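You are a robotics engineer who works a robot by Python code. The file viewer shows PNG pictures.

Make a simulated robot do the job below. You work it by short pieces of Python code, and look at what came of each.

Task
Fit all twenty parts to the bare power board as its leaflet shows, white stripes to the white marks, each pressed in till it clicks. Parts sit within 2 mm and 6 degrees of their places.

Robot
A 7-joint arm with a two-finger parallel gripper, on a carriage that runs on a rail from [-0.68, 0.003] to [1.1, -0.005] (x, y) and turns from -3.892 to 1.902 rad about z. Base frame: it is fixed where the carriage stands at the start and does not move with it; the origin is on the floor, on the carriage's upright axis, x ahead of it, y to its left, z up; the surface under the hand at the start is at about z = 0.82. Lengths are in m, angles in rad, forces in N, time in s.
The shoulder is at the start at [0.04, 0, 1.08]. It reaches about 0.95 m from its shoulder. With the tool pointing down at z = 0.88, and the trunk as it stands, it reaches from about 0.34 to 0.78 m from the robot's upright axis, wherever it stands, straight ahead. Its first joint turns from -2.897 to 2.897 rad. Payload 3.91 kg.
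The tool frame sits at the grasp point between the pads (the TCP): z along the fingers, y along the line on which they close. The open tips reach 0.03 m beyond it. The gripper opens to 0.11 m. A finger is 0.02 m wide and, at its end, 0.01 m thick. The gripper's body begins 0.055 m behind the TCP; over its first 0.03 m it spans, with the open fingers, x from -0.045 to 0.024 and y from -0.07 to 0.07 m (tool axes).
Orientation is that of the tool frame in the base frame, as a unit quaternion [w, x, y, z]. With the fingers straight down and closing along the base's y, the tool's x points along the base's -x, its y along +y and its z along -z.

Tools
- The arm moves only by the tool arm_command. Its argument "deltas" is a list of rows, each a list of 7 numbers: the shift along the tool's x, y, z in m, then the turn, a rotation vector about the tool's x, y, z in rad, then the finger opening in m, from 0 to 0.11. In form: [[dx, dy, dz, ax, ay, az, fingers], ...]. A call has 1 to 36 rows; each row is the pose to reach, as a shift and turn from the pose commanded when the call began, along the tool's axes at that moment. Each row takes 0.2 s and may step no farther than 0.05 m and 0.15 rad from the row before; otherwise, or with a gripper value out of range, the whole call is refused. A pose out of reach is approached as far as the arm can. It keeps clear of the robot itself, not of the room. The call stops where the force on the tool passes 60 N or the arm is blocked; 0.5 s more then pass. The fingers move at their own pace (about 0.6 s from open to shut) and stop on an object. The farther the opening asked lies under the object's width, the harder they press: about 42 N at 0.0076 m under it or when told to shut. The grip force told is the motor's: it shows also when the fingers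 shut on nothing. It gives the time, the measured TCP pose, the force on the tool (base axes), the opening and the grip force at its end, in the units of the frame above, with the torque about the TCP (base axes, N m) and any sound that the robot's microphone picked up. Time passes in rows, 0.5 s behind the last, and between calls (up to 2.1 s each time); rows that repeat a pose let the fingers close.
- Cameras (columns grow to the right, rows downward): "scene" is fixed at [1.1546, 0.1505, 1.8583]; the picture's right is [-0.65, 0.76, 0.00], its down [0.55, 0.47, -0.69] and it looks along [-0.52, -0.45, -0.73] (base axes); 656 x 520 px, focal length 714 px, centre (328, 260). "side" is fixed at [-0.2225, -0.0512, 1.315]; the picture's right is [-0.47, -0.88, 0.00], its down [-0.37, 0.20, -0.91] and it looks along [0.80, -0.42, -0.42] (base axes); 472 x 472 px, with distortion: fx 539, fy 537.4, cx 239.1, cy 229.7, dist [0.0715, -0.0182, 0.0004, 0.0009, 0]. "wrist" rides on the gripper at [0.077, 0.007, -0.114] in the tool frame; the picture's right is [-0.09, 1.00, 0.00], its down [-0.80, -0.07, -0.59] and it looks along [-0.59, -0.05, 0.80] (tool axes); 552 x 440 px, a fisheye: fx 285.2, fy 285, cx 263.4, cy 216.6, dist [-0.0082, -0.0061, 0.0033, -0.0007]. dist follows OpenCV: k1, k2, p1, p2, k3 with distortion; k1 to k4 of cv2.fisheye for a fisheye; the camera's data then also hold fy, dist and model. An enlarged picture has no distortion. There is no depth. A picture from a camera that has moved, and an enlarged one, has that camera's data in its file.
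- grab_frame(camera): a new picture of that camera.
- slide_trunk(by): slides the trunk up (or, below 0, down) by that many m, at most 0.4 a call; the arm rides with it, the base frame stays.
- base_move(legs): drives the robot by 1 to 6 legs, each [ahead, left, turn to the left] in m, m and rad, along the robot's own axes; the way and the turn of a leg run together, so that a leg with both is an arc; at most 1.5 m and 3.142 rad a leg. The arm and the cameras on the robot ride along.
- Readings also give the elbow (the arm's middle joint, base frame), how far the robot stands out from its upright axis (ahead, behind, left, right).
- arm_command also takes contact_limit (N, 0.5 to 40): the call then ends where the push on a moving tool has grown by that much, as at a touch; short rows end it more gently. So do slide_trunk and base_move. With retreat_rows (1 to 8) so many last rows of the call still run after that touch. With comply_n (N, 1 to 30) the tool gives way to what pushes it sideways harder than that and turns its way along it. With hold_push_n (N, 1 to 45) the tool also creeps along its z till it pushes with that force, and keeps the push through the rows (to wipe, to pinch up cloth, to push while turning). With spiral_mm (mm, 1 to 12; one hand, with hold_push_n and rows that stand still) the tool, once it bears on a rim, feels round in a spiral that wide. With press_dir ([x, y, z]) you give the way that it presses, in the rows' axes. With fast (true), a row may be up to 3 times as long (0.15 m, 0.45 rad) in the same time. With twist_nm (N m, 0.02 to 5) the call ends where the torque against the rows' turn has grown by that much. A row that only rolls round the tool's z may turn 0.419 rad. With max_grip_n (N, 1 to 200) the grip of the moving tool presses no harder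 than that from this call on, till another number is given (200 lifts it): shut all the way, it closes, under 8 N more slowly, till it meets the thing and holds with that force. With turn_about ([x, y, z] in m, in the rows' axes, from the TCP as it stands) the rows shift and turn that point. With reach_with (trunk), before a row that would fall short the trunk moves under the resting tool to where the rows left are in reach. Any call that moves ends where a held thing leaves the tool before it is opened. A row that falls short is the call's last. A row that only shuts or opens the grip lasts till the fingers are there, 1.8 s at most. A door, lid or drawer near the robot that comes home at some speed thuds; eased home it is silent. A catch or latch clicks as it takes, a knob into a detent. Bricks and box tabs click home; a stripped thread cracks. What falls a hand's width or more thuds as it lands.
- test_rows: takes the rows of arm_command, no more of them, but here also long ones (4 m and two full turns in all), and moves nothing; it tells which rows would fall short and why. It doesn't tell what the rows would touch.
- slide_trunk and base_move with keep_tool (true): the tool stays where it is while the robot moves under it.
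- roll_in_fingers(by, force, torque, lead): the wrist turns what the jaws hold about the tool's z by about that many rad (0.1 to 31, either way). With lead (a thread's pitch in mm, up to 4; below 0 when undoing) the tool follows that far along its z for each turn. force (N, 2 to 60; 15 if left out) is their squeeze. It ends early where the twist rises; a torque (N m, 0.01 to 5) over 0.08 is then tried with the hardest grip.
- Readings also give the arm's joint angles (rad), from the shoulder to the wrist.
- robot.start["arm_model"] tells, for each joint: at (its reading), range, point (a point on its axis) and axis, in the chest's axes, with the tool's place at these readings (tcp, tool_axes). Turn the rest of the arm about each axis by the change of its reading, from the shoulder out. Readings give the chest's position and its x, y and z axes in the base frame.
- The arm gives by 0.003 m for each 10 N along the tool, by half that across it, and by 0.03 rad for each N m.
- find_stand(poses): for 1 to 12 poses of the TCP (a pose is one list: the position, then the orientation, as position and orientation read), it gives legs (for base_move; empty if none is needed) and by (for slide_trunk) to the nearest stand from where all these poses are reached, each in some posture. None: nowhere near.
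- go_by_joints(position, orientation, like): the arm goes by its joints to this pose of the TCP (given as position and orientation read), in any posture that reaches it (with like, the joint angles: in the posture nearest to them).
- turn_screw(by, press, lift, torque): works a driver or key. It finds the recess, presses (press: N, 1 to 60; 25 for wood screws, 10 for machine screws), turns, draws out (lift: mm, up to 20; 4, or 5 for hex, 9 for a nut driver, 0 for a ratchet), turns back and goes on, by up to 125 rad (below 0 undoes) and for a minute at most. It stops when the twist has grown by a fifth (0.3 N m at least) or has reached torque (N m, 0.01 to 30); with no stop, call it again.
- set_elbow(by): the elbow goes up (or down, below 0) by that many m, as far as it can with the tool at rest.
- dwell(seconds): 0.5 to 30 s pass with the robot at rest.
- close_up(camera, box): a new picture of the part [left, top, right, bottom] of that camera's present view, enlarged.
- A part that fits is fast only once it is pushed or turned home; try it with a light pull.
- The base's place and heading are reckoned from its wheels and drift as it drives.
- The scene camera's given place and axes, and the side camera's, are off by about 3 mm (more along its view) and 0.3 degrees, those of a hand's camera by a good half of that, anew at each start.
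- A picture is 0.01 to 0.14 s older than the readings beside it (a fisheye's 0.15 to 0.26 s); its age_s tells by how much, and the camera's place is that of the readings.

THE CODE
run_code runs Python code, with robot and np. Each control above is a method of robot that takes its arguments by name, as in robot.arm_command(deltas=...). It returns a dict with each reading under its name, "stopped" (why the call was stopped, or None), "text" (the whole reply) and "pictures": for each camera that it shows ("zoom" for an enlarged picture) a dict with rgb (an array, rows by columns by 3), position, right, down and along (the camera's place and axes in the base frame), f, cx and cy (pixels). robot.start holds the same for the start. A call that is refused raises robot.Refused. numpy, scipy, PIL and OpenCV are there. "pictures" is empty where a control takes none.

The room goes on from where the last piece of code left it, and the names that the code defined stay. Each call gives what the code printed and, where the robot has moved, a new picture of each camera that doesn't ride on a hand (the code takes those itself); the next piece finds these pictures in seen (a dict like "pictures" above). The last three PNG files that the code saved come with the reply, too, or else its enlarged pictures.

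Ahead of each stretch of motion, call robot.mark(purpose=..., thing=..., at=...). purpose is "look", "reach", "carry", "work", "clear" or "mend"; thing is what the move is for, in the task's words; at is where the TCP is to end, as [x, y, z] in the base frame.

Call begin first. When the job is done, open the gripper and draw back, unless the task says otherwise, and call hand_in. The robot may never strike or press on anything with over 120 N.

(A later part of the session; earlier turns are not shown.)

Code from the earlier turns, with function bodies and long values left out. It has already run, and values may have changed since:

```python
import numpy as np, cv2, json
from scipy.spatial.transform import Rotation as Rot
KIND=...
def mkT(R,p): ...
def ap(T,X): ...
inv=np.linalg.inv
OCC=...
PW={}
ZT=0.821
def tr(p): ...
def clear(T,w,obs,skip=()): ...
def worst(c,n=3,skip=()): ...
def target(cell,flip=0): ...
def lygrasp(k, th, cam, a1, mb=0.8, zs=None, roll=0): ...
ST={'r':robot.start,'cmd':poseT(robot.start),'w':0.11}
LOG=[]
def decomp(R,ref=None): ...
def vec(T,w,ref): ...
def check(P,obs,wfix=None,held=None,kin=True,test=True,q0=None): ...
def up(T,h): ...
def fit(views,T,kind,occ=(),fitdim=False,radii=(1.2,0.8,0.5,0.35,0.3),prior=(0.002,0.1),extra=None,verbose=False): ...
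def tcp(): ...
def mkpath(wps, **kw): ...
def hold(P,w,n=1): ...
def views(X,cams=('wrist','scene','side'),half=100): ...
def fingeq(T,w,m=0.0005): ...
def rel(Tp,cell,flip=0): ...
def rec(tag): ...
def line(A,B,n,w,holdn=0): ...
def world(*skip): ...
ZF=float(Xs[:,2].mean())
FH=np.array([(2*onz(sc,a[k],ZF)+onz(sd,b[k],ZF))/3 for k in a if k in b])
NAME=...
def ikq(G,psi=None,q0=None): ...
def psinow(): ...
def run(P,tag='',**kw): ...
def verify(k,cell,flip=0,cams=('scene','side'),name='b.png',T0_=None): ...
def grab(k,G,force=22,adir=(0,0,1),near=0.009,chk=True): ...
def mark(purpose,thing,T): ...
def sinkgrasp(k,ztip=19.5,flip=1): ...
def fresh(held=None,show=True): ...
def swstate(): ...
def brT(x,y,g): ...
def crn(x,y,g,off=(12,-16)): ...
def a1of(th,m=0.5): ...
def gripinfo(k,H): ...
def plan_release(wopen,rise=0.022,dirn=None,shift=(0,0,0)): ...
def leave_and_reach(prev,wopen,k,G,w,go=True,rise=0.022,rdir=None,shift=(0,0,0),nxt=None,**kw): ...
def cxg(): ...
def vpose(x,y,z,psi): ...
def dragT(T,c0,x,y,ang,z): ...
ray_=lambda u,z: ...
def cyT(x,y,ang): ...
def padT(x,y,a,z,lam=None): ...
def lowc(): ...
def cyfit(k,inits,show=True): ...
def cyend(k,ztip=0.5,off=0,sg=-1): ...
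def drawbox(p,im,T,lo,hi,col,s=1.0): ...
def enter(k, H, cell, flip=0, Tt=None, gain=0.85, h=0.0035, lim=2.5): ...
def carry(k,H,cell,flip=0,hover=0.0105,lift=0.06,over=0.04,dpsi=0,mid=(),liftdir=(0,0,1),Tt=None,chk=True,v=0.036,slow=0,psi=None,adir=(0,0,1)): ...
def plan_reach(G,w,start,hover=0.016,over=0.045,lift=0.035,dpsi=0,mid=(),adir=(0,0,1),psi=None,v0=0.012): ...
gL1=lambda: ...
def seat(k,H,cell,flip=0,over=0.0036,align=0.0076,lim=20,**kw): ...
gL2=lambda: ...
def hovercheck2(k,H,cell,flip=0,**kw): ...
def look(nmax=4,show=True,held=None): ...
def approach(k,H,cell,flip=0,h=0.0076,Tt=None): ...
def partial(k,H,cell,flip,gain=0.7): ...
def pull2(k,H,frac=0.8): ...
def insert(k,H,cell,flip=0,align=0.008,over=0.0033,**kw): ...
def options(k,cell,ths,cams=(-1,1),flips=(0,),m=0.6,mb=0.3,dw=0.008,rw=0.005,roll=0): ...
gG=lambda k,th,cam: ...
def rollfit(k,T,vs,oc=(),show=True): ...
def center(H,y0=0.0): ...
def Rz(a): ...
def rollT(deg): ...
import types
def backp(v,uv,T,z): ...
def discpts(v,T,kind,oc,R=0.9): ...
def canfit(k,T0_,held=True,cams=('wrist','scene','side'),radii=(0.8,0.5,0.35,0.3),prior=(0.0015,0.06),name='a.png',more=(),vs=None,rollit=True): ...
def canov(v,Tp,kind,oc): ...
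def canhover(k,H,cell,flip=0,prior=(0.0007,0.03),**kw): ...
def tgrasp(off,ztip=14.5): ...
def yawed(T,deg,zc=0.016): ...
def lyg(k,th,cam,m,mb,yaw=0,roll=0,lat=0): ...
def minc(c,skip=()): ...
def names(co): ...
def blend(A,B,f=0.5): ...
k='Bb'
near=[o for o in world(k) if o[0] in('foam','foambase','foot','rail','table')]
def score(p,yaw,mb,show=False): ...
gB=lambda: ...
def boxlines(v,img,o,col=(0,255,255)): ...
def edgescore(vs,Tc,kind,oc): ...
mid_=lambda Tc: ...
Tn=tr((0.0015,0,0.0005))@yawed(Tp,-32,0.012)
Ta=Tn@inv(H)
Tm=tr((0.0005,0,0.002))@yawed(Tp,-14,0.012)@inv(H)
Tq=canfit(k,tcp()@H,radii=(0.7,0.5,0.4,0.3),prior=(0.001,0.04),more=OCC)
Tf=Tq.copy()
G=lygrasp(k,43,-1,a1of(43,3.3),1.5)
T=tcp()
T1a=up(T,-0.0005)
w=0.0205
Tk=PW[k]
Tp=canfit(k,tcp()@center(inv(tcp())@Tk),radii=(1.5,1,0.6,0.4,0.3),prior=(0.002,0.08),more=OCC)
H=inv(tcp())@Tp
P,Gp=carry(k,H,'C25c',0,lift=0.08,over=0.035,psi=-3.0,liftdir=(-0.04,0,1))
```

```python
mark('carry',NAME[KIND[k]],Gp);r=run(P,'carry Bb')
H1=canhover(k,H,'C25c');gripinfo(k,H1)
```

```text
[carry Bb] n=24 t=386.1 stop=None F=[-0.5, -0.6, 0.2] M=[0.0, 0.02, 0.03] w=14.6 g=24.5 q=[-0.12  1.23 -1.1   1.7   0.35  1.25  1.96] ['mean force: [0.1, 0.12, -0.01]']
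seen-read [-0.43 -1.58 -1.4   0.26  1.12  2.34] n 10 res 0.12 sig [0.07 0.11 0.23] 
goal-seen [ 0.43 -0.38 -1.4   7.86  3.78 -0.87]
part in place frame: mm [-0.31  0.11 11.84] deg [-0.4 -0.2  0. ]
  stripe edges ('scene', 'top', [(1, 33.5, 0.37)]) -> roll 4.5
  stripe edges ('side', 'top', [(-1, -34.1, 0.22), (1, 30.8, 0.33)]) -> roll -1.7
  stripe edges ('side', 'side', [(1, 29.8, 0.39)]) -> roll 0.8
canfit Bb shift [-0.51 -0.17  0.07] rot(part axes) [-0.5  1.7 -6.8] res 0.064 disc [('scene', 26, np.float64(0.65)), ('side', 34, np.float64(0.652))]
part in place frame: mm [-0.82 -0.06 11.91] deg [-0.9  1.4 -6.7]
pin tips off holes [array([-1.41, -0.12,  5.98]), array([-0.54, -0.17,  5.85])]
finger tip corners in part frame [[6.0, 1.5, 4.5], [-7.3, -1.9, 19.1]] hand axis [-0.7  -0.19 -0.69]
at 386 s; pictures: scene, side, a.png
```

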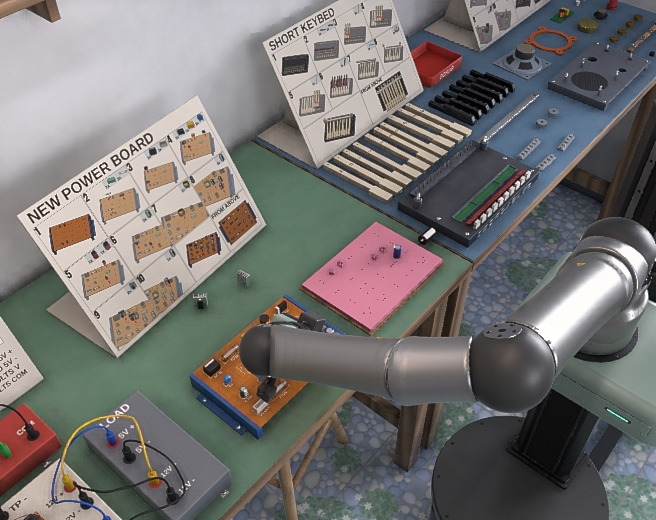

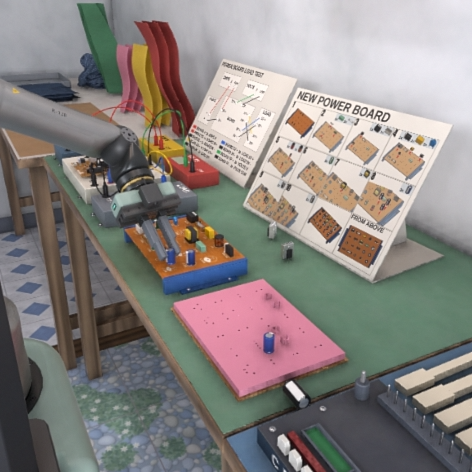

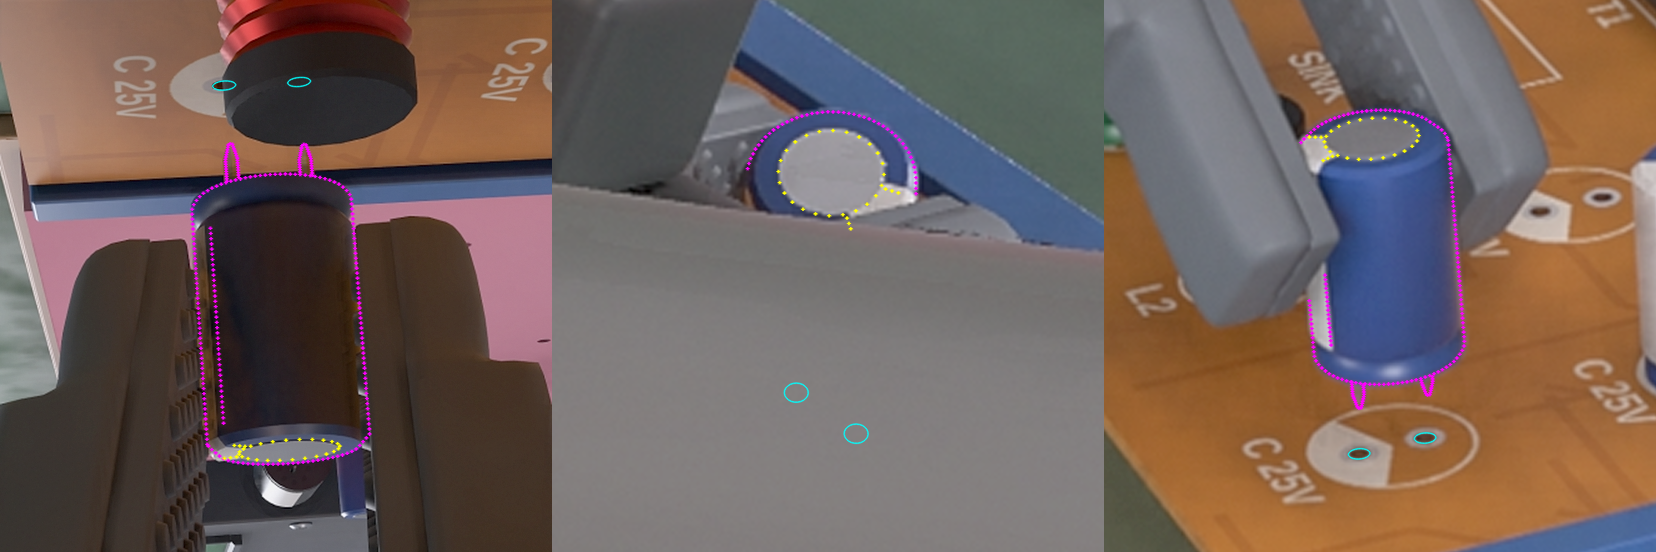

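```python
H=blend(H,H1,0.3);rel(tcp()@H,'C25c');ok=seat(k,H,'C25c',0,over=0.0034,align=0.0076,Tt=partial(k,H,'C25c',0,0.6))
```

```text
part in place frame: mm [-0.46  0.06 11.86] deg [-0.6  0.3 -2. ]
[insert Bb] n=12 t=388.7 stop=None F=[-1.1, -1.8, 13.7] M=[-0.14, 0.31, 0.12] w=14.6 g=24.1 q=[-0.12  1.25 -1.08  1.71  0.35  1.21  1.95] ['mean force: [0.08, -2.21, 13.76]', 'heard: snap']
13.8 N -> ease off 3.2 mm
[ease Bb] n=4 t=389.6 stop=None F=[-1.2, -1.5, 4.4] M=[-0.01, 0.16, 0.1] w=14.6 g=24.8 q=[-0.12  1.25 -1.08  1.71  0.35  1.21  1.95] []
seen-read [-1.81 -1.45 -1.66 -0.52  1.53  0.09] n 10 res 0.13 sig [0.08 0.09 0.15] 
goal-seen [-0.26 -0.85  0.08 -0.65 -9.91 -5.67]
part in place frame: mm [-0.23  0.76 -0.08] deg [0.  0.6 0.3]
SEATED
at 390 s; pictures: scene, side, a.png
```

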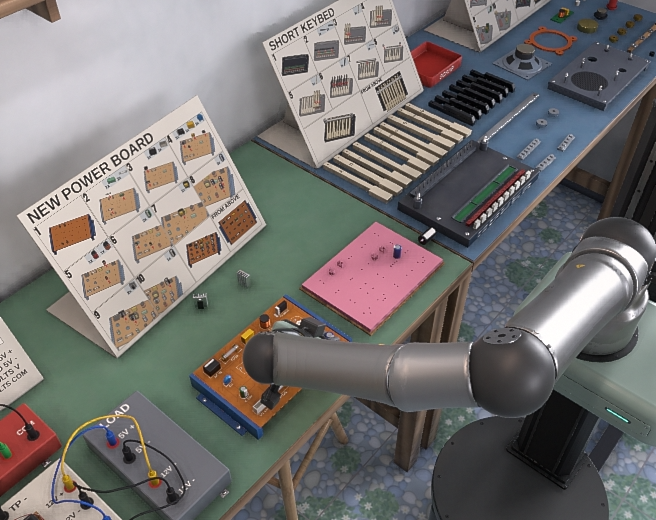

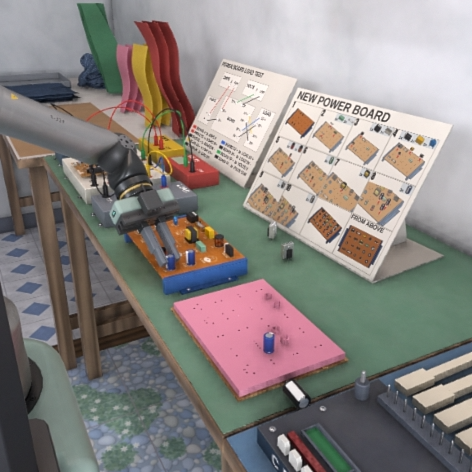

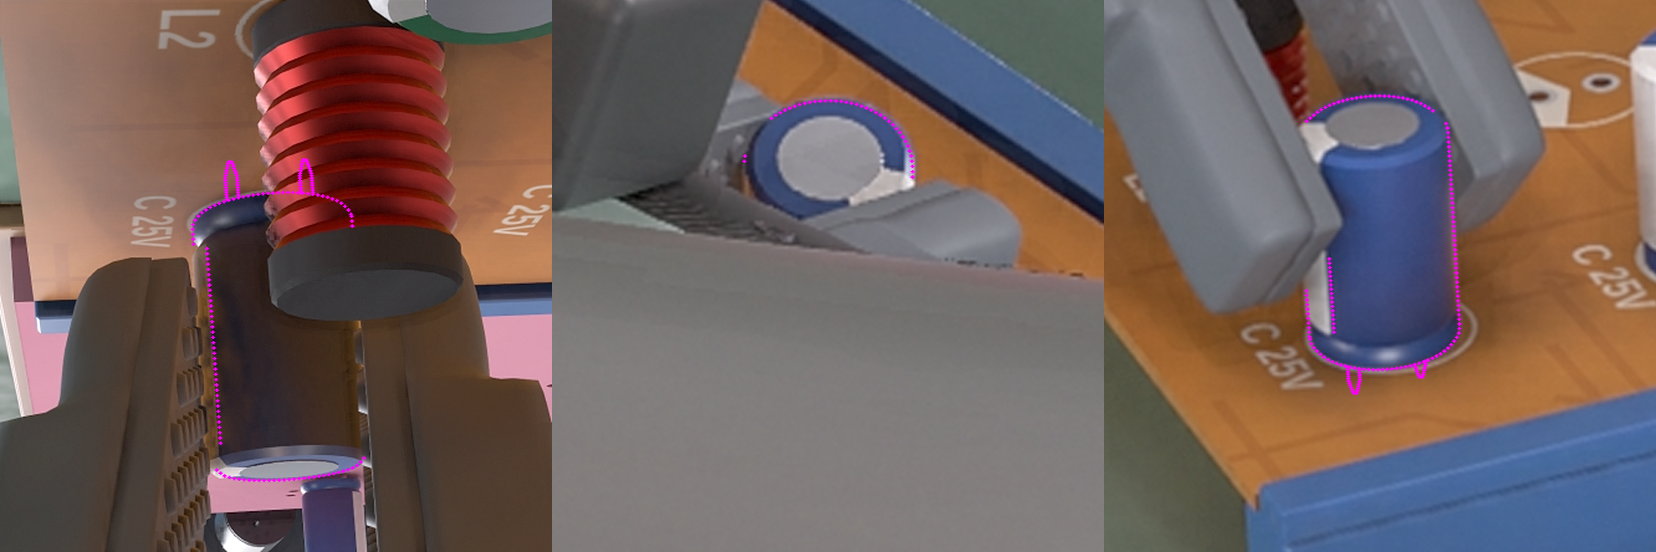

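```python
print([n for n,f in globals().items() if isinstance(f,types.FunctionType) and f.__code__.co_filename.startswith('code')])
print(type(LOG),len(LOG));
for l in LOG:
    try:
        tag=l[0] if not isinstance(l,dict) else l.get('tag')
        if 'AC' in str(tag): 
            rr=[x for x in (l if not isinstance(l,dict) else l.values()) if isinstance(x,dict)]
            rr=rr[0] if rr else l
            print(tag,rr.get('time'),np.round(rr.get('position'),4),np.round(rr.get('orientation'),3),rr.get('ft_force'),rr.get('moment'),rr.get('gripper_width'),rr.get('grasp_force'),rr.get('stopped'))
    except Exception as e: print('x',e,str(l)[:100]);break
pins=ap(PW['Bc'],np.array([[0,-.00375,0],[0,.00375,0]]));print(pins*1000,PW['Bc'].round(4))
for p in pins:
    print('near in x',(FH[np.abs(FH[:,0]-p[0])<0.0025]*1000).round(1).tolist());print('near in y',(FH[np.abs(FH[:,1]-p[1])<0.0025]*1000).round(1).tolist())
```

```text
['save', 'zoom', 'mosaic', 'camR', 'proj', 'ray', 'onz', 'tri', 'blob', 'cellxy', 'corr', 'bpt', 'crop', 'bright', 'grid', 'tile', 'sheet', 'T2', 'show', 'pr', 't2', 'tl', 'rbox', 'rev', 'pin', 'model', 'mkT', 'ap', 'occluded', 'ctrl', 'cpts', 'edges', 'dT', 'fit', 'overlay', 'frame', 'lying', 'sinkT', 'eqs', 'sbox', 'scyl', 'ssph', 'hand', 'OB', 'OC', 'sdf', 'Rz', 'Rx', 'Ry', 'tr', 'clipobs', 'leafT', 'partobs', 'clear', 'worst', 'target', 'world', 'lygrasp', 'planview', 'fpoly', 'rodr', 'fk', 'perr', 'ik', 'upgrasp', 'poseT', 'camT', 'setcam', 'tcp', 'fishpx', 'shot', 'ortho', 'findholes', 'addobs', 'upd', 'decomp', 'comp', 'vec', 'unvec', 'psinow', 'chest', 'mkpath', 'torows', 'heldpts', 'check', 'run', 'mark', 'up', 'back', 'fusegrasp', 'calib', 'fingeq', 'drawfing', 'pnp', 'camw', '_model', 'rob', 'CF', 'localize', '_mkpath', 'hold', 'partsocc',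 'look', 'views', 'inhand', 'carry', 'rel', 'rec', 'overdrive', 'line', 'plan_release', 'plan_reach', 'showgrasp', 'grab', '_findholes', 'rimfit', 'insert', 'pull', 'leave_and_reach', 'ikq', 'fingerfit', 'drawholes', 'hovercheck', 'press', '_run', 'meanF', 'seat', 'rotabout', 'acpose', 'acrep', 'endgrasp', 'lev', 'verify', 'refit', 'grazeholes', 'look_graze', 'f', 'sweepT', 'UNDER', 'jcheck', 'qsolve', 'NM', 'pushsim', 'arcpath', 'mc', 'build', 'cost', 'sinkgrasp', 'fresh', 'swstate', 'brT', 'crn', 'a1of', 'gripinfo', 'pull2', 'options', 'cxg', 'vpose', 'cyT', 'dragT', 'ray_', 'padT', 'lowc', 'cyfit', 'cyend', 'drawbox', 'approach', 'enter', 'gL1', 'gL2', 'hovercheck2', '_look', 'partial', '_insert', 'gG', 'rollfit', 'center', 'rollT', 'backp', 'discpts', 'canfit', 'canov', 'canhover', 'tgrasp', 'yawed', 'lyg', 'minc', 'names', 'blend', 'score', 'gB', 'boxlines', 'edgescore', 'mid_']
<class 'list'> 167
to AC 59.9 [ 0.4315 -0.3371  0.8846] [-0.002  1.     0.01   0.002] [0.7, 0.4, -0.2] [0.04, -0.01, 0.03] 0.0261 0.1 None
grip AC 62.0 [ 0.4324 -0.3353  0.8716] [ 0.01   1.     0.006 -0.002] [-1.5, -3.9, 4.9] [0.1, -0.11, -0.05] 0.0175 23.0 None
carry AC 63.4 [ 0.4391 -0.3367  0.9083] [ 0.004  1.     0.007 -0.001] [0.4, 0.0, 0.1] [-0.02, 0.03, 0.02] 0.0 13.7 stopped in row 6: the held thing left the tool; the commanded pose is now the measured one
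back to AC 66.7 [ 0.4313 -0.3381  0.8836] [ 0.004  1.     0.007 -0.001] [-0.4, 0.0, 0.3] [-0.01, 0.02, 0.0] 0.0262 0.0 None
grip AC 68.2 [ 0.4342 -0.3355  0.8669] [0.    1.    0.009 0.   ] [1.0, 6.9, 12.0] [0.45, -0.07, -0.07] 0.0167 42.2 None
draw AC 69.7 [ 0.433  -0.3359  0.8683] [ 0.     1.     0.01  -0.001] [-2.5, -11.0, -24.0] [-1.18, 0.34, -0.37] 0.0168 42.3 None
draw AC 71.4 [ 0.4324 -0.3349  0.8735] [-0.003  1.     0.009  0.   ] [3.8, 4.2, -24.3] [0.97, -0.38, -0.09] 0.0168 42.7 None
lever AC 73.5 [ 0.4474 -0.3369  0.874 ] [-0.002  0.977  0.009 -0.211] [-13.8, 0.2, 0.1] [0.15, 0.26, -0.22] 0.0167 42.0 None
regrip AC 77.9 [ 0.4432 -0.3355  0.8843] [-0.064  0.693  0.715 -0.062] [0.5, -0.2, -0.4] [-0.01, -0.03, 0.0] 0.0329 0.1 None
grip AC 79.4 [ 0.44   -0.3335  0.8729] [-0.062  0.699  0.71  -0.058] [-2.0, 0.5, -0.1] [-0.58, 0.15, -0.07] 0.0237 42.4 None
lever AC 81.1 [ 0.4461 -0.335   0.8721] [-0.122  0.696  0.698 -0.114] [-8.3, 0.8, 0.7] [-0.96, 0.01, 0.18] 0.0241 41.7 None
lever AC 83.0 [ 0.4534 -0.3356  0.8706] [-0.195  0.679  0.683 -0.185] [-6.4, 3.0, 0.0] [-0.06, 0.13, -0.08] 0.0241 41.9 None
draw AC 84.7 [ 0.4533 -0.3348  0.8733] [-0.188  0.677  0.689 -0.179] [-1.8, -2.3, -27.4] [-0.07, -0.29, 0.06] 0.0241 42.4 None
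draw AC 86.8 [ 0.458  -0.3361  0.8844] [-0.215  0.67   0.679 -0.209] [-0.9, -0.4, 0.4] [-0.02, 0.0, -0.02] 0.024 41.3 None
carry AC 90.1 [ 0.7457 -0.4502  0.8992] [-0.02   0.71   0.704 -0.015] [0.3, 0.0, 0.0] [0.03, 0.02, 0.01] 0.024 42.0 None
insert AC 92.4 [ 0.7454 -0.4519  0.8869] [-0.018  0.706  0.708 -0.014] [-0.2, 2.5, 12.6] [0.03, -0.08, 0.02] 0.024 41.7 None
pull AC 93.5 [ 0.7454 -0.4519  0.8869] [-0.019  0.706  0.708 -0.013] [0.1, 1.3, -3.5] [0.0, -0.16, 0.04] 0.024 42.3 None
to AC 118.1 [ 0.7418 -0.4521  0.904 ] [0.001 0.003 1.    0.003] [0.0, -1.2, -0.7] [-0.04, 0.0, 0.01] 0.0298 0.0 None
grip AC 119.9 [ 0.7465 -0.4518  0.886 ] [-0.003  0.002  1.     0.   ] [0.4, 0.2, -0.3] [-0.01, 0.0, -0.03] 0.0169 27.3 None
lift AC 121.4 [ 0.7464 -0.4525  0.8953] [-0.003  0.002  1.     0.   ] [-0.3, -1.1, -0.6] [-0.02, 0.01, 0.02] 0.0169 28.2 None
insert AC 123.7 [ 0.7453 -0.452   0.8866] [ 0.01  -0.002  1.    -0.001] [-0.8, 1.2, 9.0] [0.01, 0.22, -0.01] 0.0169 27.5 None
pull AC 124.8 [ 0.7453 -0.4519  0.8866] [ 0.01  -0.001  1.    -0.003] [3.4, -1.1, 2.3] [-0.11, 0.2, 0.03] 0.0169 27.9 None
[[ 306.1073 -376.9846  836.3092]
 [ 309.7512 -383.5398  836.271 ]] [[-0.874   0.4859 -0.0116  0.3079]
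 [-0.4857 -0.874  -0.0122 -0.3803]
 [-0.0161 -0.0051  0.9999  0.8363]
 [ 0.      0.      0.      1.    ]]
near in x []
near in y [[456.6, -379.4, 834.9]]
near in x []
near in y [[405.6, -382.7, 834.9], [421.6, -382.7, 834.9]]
at 390 s; pictures: none, as the robot has not moved
```

```python
k='Bc';gC=lambda:vpose(PW['Bc'][0,3],PW['Bc'][1,3],PW['Bc'][2,3]+0.009,-np.pi/2)
G=gC();print(worst(clear(G,0.026,world(k)),4),ikq(G)[0]);Gp=target('C25a')@inv(PW[k])@G;print(decomp(Gp[:3,:3]),worst(clear(Gp,0.022,world(k)),5),ikq(Gp)[0])
P1,P2=leave_and_reach('Bb',0.0205,k,G,0.026,go=False,rise=0.024,hover=0.02,lift=0.025,over=0.03,psi=-1.57)
print(P2[:,:6].round(3)[::3])
for kk in('Sa','Sb'):
    for fl in(1,-1):
        print(kk,PW[kk][:3].round(3).tolist())
        break
```

```text
['foam:10.5', 'fclip:15.5', 'foambase:20.8', 'table:24.3'] e0.0 m0.30 j4 [ 1.51  0.49 -0.02  2.27  0.02  0.39  0.01]
[ 0.005  -0.0161  1.0587] ['under:8.6', 'board:8.6', 'Ba:10.4', 'R:13.6', 'L2:16.4'] e0.0 m0.66 j4 [ 0.95  0.63  0.1   1.9  -0.07  0.61 -1.87]
27 rows; under:4.0@0 board:4.0@0 Bc:6.2@23 Ba:7.9@0 L2:8.3@0 DC*:18.9@0 rail:22.0@0
  ik err 0.0 margin 0.30 joint/row (np.int64(4), 17) [ 1.46  0.44 -0.08  2.27  0.08  0.44 -0.04]
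  test: every row is in reach
22 rows; Bc:6.2@18 Bb:20.1@0 Ba:23.0@0 fclip:24.8@18 foam:30.5@18 foambase:40.8@18 table:44.3@18
[[ 0.571 -0.336  0.907 -0.149  0.818 -2.966]
 [ 0.517 -0.345  0.912 -0.118  0.651 -2.681]
 [ 0.459 -0.355  0.909 -0.086  0.471 -2.374]
 [ 0.401 -0.365  0.905 -0.053  0.291 -2.067]
 [ 0.343 -0.374  0.902 -0.02   0.11  -1.759]
 [ 0.308 -0.38   0.884  0.     0.    -1.571]
 [ 0.308 -0.38   0.87   0.     0.    -1.571]
 [ 0.308 -0.38   0.87   0.     0.    -1.571]]
Sa [[-0.082, -0.997, -0.006, 0.548], [0.997, -0.082, 0.005, -0.567], [-0.006, -0.006, 1.0, 0.827]]
Sb [[0.704, 0.71, 0.001, 0.645], [-0.71, 0.704, 0.001, -0.587], [-0.0, -0.002, 1.0, 0.827]]
at 390 s; pictures: scene, side
```

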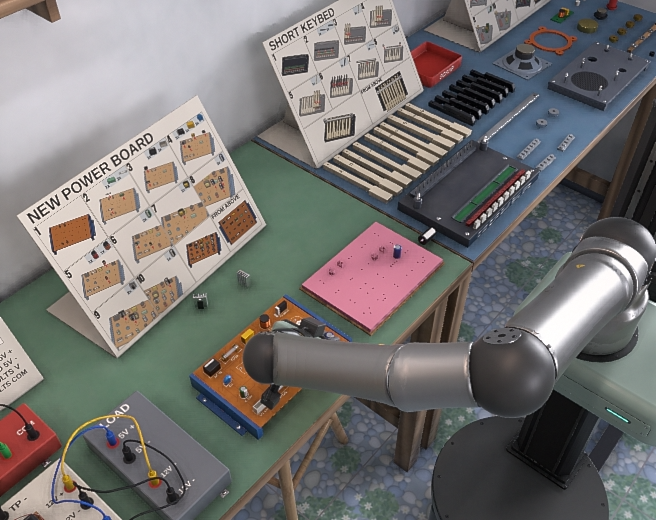

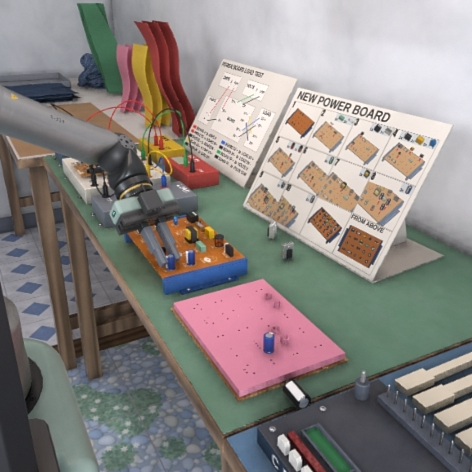

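```python
leave_and_reach('Bb',0.0205,k,G,0.028,go=True,rise=0.024,hover=0.009,lift=0.025,over=0.04,psi=-1.57)
Tv,_=verify('Bb','C25c',0)
Tp=canfit(k,PW[k],held=False,radii=(1,0.6,0.4,0.3),prior=(0.001,0.05),more=OCC);print(Tp.round(4))
```

```text
27 rows; under:4.0@0 board:4.0@0 Bc:5.8@22 Ba:7.9@0 L2:8.3@0 fclip:17.5@23 DC*:18.9@0
  ik err 0.0 margin 0.30 joint/row (np.int64(4), 17) [ 1.46  0.46 -0.08  2.27  0.09  0.41 -0.04]
  test: every row is in reach
22 rows; Bc:5.8@17 fclip:17.5@18 foam:19.5@18 Bb:20.5@0 Ba:23.3@0 foambase:29.8@18 table:33.3@18
[release] n=5 t=392.0 stop=None F=[-0.5, 0.0, -0.6] M=[0.01, -0.03, -0.05] w=20.7 g=0.0 q=[-0.13  1.21 -1.1   1.72  0.33  1.23  1.93] []
[to Bc] n=22 t=396.4 stop=None F=[-0.6, 0.5, -0.4] M=[-0.02, -0.01, -0.03] w=27.7 g=0.0 q=[ 1.18  0.49 -0.4   2.27  0.43  0.46 -0.36] ['mean force: [0.02, -0.19, -0.05]']
seen-read [ 1.74 -0.45 -1.05 -0.14 -1.13 -0.29] n 18 res 0.12 sig [0.08 0.06 0.12] 
goal-seen [-0.4  -1.29  0.02 -6.52 -0.72  0.94]
part in place frame: mm [0.08 0.71 0.02] deg [-0.2  0.2  0.4]
  stripe edges ('wrist', 'top', [(-1, -27.9, 0.43), (1, 28.0, 0.41)]) -> roll 0.1
canfit Bc shift [-0.31 -0.05 -0.21] rot(part axes) [ 0.  -0.6 -0.2] res 0.045 disc [('wrist', 34, np.float64(0.621)), ('scene', 16, np.float64(0.625))]
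[[-0.876   0.4823 -0.0028  0.3076]
 [-0.4823 -0.876  -0.0068 -0.3803]
 [-0.0058 -0.0046  1.      0.8361]
 [ 0.      0.      0.      1.    ]]
at 396 s; pictures: scene, side, b.png, a.png
```

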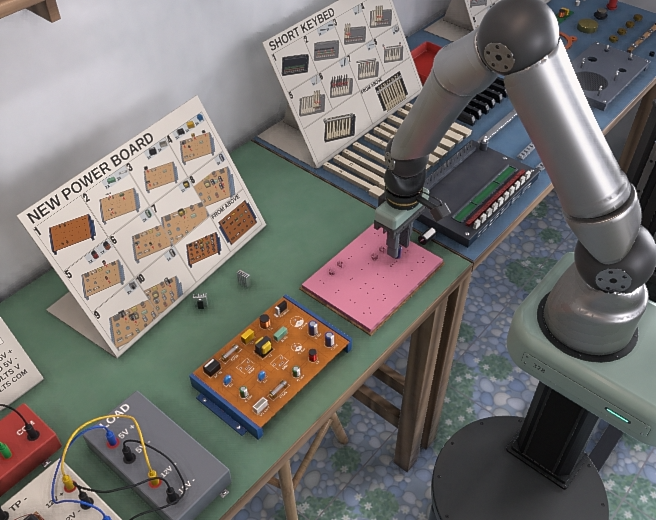

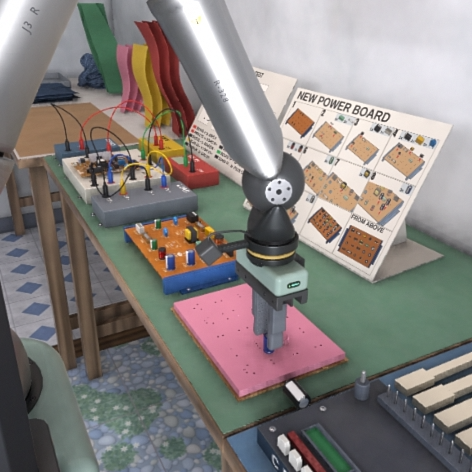

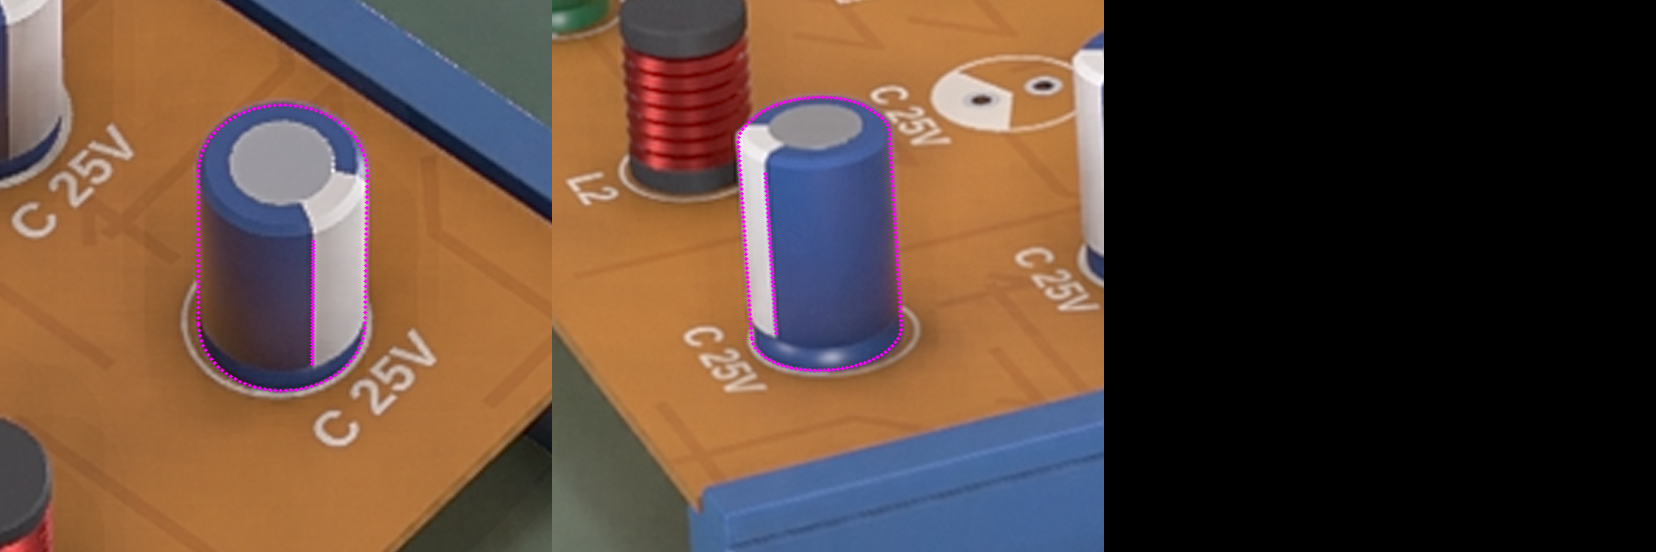

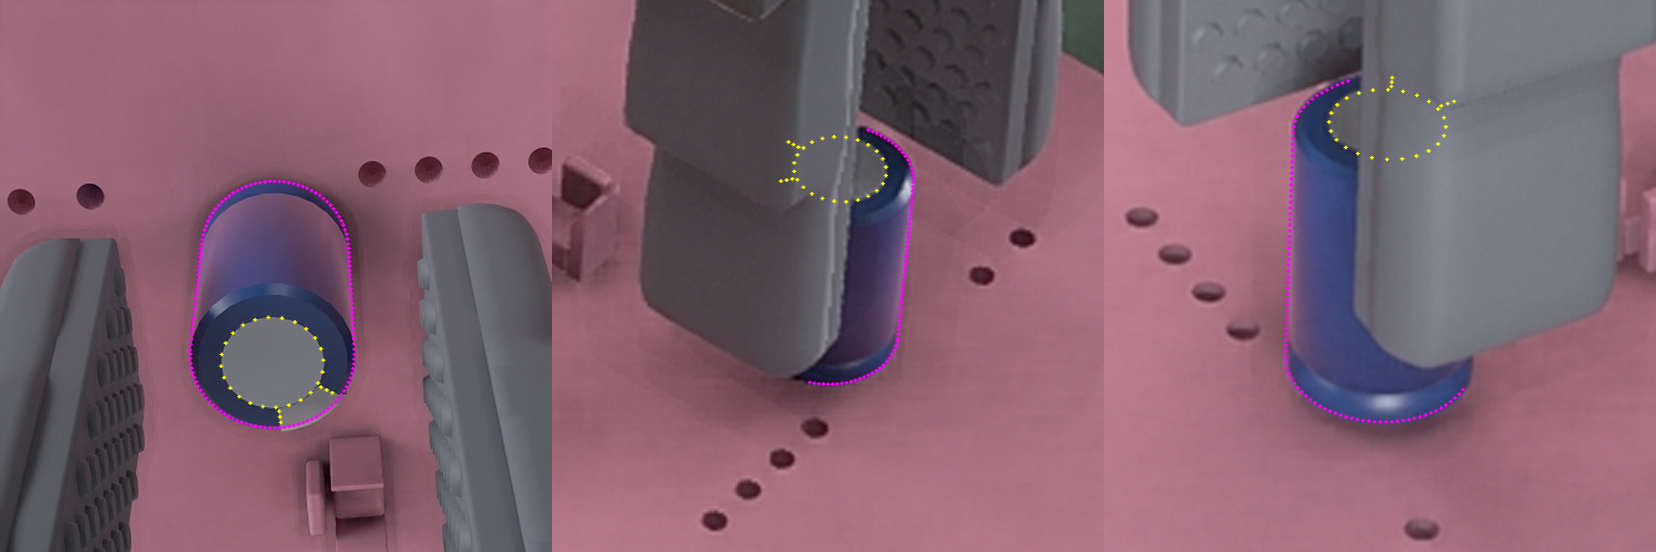

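```python
PW[k]=Tp;e=(ST['goal']-tcp())[:3,3];G=tr(-0.3*e)@gC();Tk=grab(k,G,200);H=inv(tcp())@Tk;print(H.round(4))
cmd=ST['goal'];mark('carry',NAME['B'],up(cmd,0.014))
P=line(cmd,up(cmd,0.014),6,0.0,1);r=run(P,'draw Bc',base=cmd,contact_limit=24);print(r['text'][:200])
look(held=(k,H));Tp=canfit(k,tcp()@H,radii=(2.5,1.5,1,0.6,0.4,0.3),prior=(0.002,0.05),more=OCC);print(Tp.round(4));gripinfo(k,inv(tcp())@Tp)
```

```text
4 rows; foam:10.3@2 fclip:15.7@2 foambase:20.6@2 table:24.1@2 K:41.5@2 table*:109.1@2 leaflet*:260.6@2
[grip Bc] n=5 t=397.8 stop=None F=[4.7, -5.9, -2.1] M=[-1.12, -0.14, -0.01] w=14.4 g=42.1 q=[ 1.2   0.51 -0.37  2.28  0.45  0.41 -0.38] ['mean force: [0.73, -0.9, 0.93]']
seen-read [ 0.81 -2.2  -2.07 -0.09 -1.01  1.53] n 18 res 0.15 sig [0.06 0.05 0.12] 
goal-seen [-0.09 -0.27  0.53  6.17 -1.76  1.38]
[[-0.4834 -0.8753 -0.0129 -0.0004]
 [-0.8753  0.4835 -0.0046 -0.0001]
 [ 0.0103  0.0091 -0.9999  0.0385]
 [ 0.      0.      0.      1.    ]]
[draw Bc] n=7 t=399.7 stop=None F=[3.5, -4.7, -21.1] M=[-0.48, -0.2, -0.04] w=14.5 g=41.3 q=[ 1.18  0.49 -0.4   2.28  0.43  0.44 -0.36] []
time: 399.7
position: [0.3107, -0.38, 0.881]
orientation: [-0.003, 0.708, 0.707, 0.001]
ft_force: [3.5, -4.7, -21.1]
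moment: [-0.48, -0.2, -0.04]
gripper_width: 0.0145
grasp_force: 41.3
joint angles: 
seen-read [ 0.14 -2.57 -1.22 -3.46 -1.17 -0.66] n 18 res 0.19 sig [0.07 0.06 0.12] 
goal-seen [-0.19 -0.99  8.06 -1.86 -2.62  2.42]
  stripe edges ('wrist', 'top', [(1, 43.6, 0.19)]) -> roll 14.6
canfit Bc shift [-0.02 -1.   -2.82] rot(part axes) [-0.4 -0.4  0.7] res 0.028 disc []
[[-0.8703  0.4924  0.0073  0.3077]
 [-0.4925 -0.8702 -0.0175 -0.3803]
 [-0.0022 -0.0188  0.9998  0.8397]
 [ 0.      0.      0.      1.    ]]
finger tip corners in part frame [[-5.8, -10.0, 11.1], [4.1, 7.3, 11.4]] hand axis [ 0.    0.02 -1.  ]
at 400 s; pictures: scene, side, a.png
```

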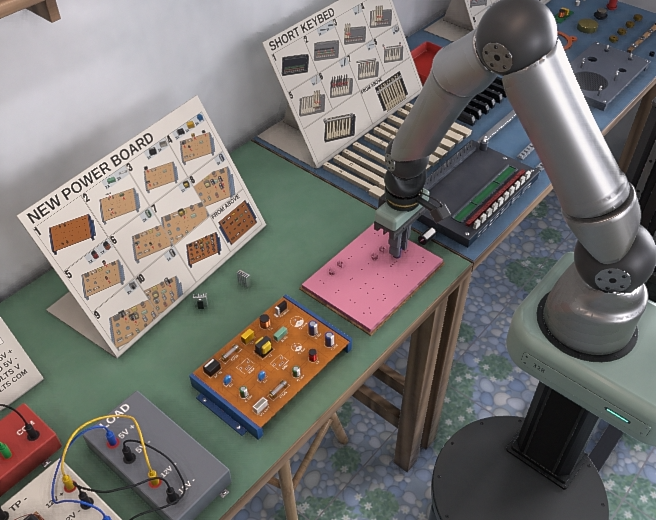

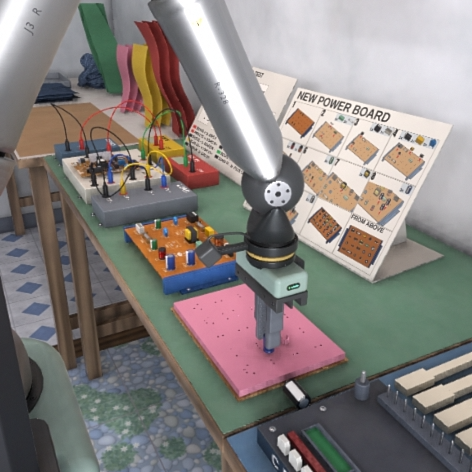

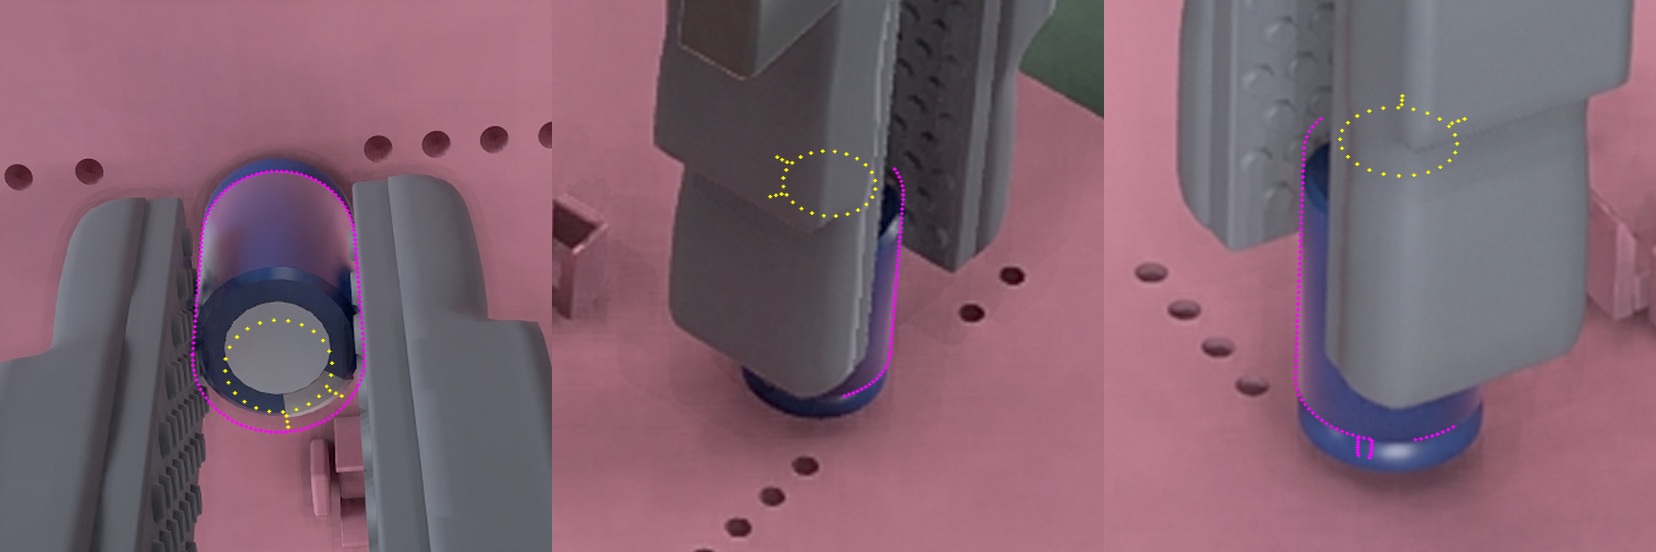

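```python
Tp=canfit(k,Tk,held=False,radii=(0.8,0.6,0.4,0.3),prior=(0.001,0.03),more=OCC);print(Tp.round(4));H=inv(tcp())@Tp;gripinfo(k,H)
def rock(Tp,al,sg=1,sink=0.0003):
    # can tilted by al (deg) toward sg*x, its low edge on the foam
    c=Tp[:3,3]+[0,0,-0.003];Ra=mkT(Rot.from_rotvec([0,sg*np.radians(al),0]).as_matrix(),(0,0,0));T=tr(c)@Ra@tr(-c)@Tp
    e0=Tp[:3,3]+[sg*0.0077,0,0];e=ap(T@inv(Tp),e0);a0=np.degrees(np.arcsin((e0[2]-ZF+sink)/0.0077))
    if al<=a0: return T
    T0r=rock(Tp,a0,sg,sink);e=ap(T0r@inv(Tp),e0);return tr(e)@mkT(Rot.from_rotvec([0,sg*np.radians(al-a0),0]).as_matrix(),(0,0,0))@tr(-e)@T0r
for sg in(1,-1):
    for al in(20,35,45):
        T=rock(Tp,al,sg);print(sg,al,'pin tips over foam',((ap(T,np.array([[0,-.00375,-.006],[0,.00375,-.006]]))[:,2]-ZF)*1000).round(1),worst(clear(T@inv(H),0.0145,world()),3),ikq(T@inv(H))[0])
```

```text
stripe edges ('wrist', 'top', [(-1, -28.0, 0.37), (1, 27.9, 0.27)]) -> roll -0.1
canfit Bc shift [-0.01 -0.06  0.57] rot(part axes) [-0.2 -0.3  0.2] res 0.042 disc [('wrist', 34, np.float64(0.621))]
[[-0.8744  0.4852  0.0044  0.3076]
 [-0.4852 -0.8744 -0.0075 -0.3804]
 [ 0.0002 -0.0087  1.      0.8366]
 [ 0.      0.      0.      1.    ]]
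finger tip corners in part frame [[-5.8, -10.0, 14.3], [3.9, 7.4, 14.4]] hand axis [ 0.    0.01 -1.  ]
1 20 pin tips over foam [-2.8 -4.1] ['foam:9.3', 'fclip:16.9', 'foambase:19.6'] e0.0 m0.33 j4 [ 1.17  0.53 -0.15  2.23 -0.53  0.54  0.74]
1 35 pin tips over foam [ 0.2 -2. ] ['foam:5.0', 'foambase:15.3', 'fclip:16.7'] e0.0 m0.40 j4 [ 1.02  0.63 -0.17  2.17 -0.71  0.74  1.02]
1 45 pin tips over foam [ 2.1 -0.5] ['foam:2.0', 'foambase:12.3', 'table:15.8'] e0.0 m0.46 j4 [ 0.94  0.72 -0.18  2.11 -0.77  0.89  1.13]
-1 20 pin tips over foam [-4.  -2.8] ['foam:9.6', 'fclip:18.4', 'foambase:19.9'] e0.0 m0.31 j4 [ 1.78  0.52  0.03  2.25  0.66  0.54 -0.79]
-1 35 pin tips over foam [-1.9  0.1] ['foam:5.4', 'foambase:15.7', 'table:19.2'] e0.0 m0.37 j4 [ 1.87  0.61 -0.04  2.2   0.9   0.79 -1.12]
-1 45 pin tips over foam [-0.5  2. ] ['foam:2.3', 'foambase:12.6', 'table:16.1'] e0.0 m0.42 j4 [ 1.91  0.69 -0.07  2.15  0.97  0.97 -1.25]
at 400 s; pictures: a.png
```

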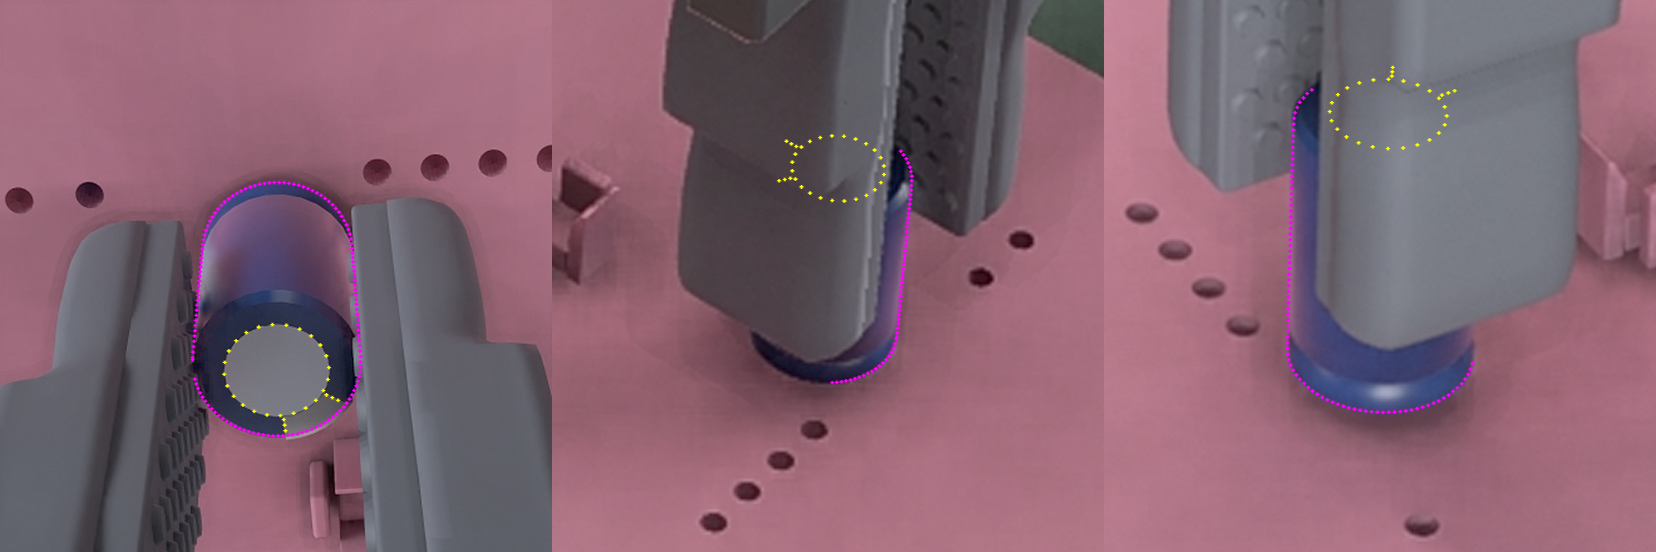

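```python
cmd=ST['goal'];Hi=inv(H);ps=psinow()
Ts=[up(rock(Tp,al,-1)@Hi,dz) for al,dz in((1,0.003),(3,0.0),(7,-0.0003),(12,-0.0003),(17,-0.0003),(22,-0.0003),(27,-0.0003),(32,-0.0002),(36,0),(39,0),(40,0))]
P=hold(np.array([vec(T,0.0,ps) for T in Ts]),0.0,3);check(P,world(),wfix=0.0145)
mark('mend',NAME['B'],Ts[-1]);r=run(P,'rock Bc',base=cmd,contact_limit=38)
look(held=(k,H));Tq=canfit(k,tcp()@H,held=False,radii=(2,1.5,1,0.6,0.4,0.3),prior=(0.002,0.1),more=OCC);print(Tq.round(4));gripinfo(k,inv(tcp())@Tq)
print('pin tips over foam',((ap(Tq,np.array([[0,-.00375,-.006],[0,.00375,-.006]]))-[0,0,ZF])*1000).round(1))
```

```text
14 rows; foam:3.9@10 foambase:14.2@10 table:17.7@10 fclip:17.8@1 K:27.7@10 keypost*:30.7@10 keybed*:37.9@10
  ik err 0.0 margin 0.29 joint/row (np.int64(4), 1) [ 1.91  0.65 -0.03  2.17  0.93  0.87 -1.18]
  test: every row is in reach
[rock Bc] n=14 t=402.8 stop=None F=[1.6, 3.7, 9.3] M=[0.08, -0.02, 0.05] w=14.5 g=41.2 q=[ 1.96  0.64  0.02  2.18  0.89  0.85 -1.16] ['mean force: [3.95, 3.76, 7.41]']
seen-read [ 0.86 -1.44 -0.24  1.17 -2.86 -1.11] n 29 res 0.16 sig [0.05 0.04 0.14] 
goal-seen [-1.26  0.2  -1.96  3.39 -0.18 -2.54]
  stripe edges ('wrist', 'top', [(-1, -31.2, 0.22), (1, 29.5, 0.4)]) -> roll -0.8
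  stripe edges ('scene', 'side', [(1, 15.0, 0.23)]) -> roll -14.0
  stripe edges ('side', 'top', [(1, 24.0, 0.43)]) -> roll -5.0
canfit Bc shift [-2.09  0.05 -0.38] rot(part axes) [-0.7 -3.8 14.6] res 0.039 disc []
[[-0.5912  0.5481 -0.5917  0.3044]
 [-0.6919 -0.7216  0.0229 -0.3806]
 [-0.4144  0.4229  0.8058  0.841 ]
 [ 0.      0.      0.      1.    ]]
finger tip corners in part frame [[-8.6, -7.2, 13.7], [5.2, 7.2, 13.2]] hand axis [-0.06  0.03 -1.  ]
pin tips over foam [[ 305.9 -378.    -0.3]
 [ 310.1 -383.4    2.9]]
at 403 s; pictures: scene, side, a.png
```

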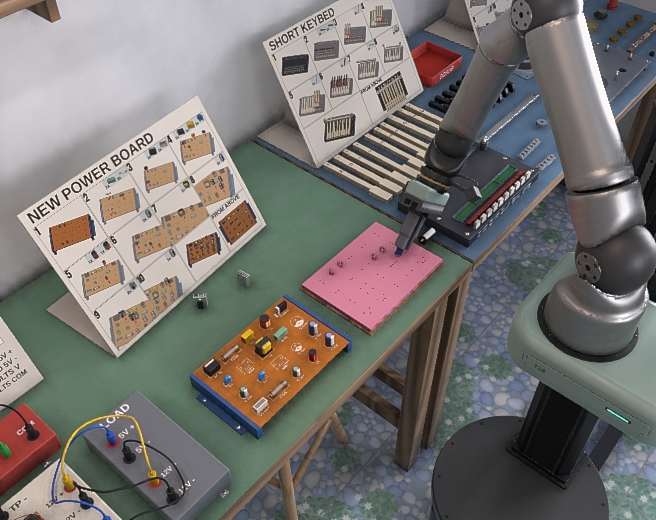

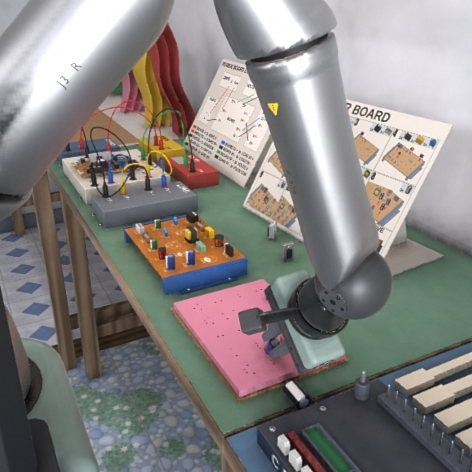

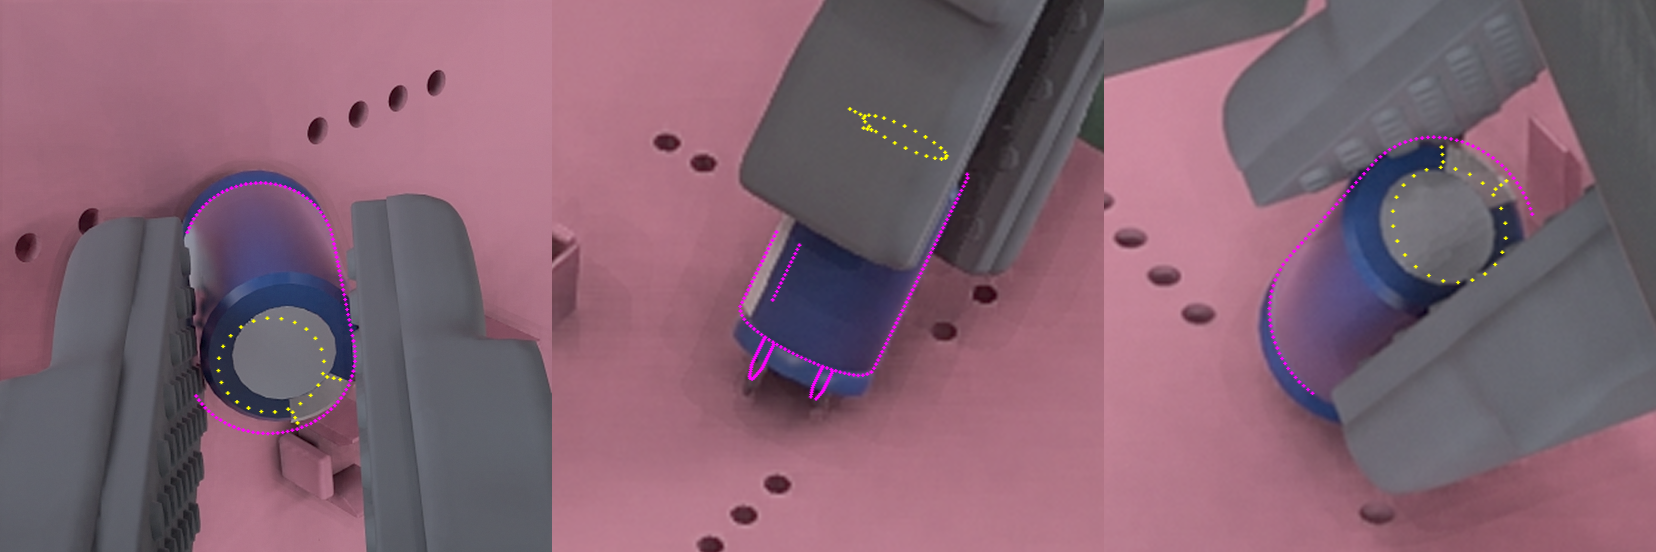

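```python
vsB=views(ap(Tq,(0,0,0.007)));oc=fingeq(tcp(),ST['r']['gripper_width']+0.001,0.0006)+OCC;cands=[]
for al in(26,31,36):
    for ro in(0,8):
        Tc,d,e=fit(vsB,rock(Tp,al,-1,0)@rollT(ro),'B',oc,radii=(1.5,1,0.6,0.4,0.3),prior=(0.004,0.3));cands.append((edgescore(vsB,Tc,'B',oc),Tc));print(al,ro,round(cands[-1][0],3),(Tc[:3,3]*1000).round(1),Tc[:3,2].round(2),Tc[:3,1].round(2))
Tq=canfit(k,max(cands,key=lambda t:t[0])[1],held=False,radii=(0.6,0.4,0.3),more=OCC,vs=vsB);gripinfo(k,inv(tcp())@Tq);print((inv(tcp())@Tq).round(4))
print('pin tips over foam',((ap(Tq,np.array([[0,-.00375,-.006],[0,.00375,-.006]]))-[0,0,ZF])*1000).round(1))
```

```text
26 0 0.478 [ 305.6 -380.5  838.4] [-0.43  0.05  0.9 ] [ 0.43 -0.86  0.25]
26 8 0.47 [ 305.5 -380.5  838.4] [-0.42  0.05  0.9 ] [ 0.44 -0.86  0.25]
31 0 0.563 [ 305.5 -380.2  838.9] [-0.53 -0.    0.84] [ 0.4  -0.88  0.25]
31 8 0.564 [ 305.5 -380.2  838.9] [-0.53 -0.    0.85] [ 0.41 -0.88  0.25]
36 0 0.575 [ 305.6 -380.2  838.9] [-0.56  0.01  0.83] [ 0.35 -0.9   0.25]
36 8 0.576 [ 305.6 -380.2  838.9] [-0.56  0.01  0.83] [ 0.35 -0.9   0.25]
  stripe edges ('wrist', 'top', [(-1, -27.0, 0.35), (1, 28.9, 0.43)]) -> roll 0.9
  stripe edges ('scene', 'side', [(1, 30.6, 0.22)]) -> roll 1.6
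  stripe edges ('side', 'top', [(-1, -34.5, 0.19), (1, 27.8, 0.43)]) -> roll -3.4
canfit Bc shift [-0.08  0.02  0.02] rot(part axes) [-1.3 -1.5  1.5] res 0.052 disc [('wrist', 34, np.float64(0.618))]
finger tip corners in part frame [[-5.5, -9.6, 15.8], [3.6, 8.2, 15.8]] hand axis [-0.12  0.06 -0.99]
[[-0.4571 -0.8894  0.0019 -0.0011]
 [-0.8816  0.4533  0.1317 -0.0026]
 [-0.118   0.0585 -0.9913  0.0456]
 [ 0.      0.      0.      1.    ]]
pin tips over foam [[ 307.2 -376.9   -2. ]
 [ 310.1 -383.5   -0.2]]
at 403 s; pictures: a.png
```

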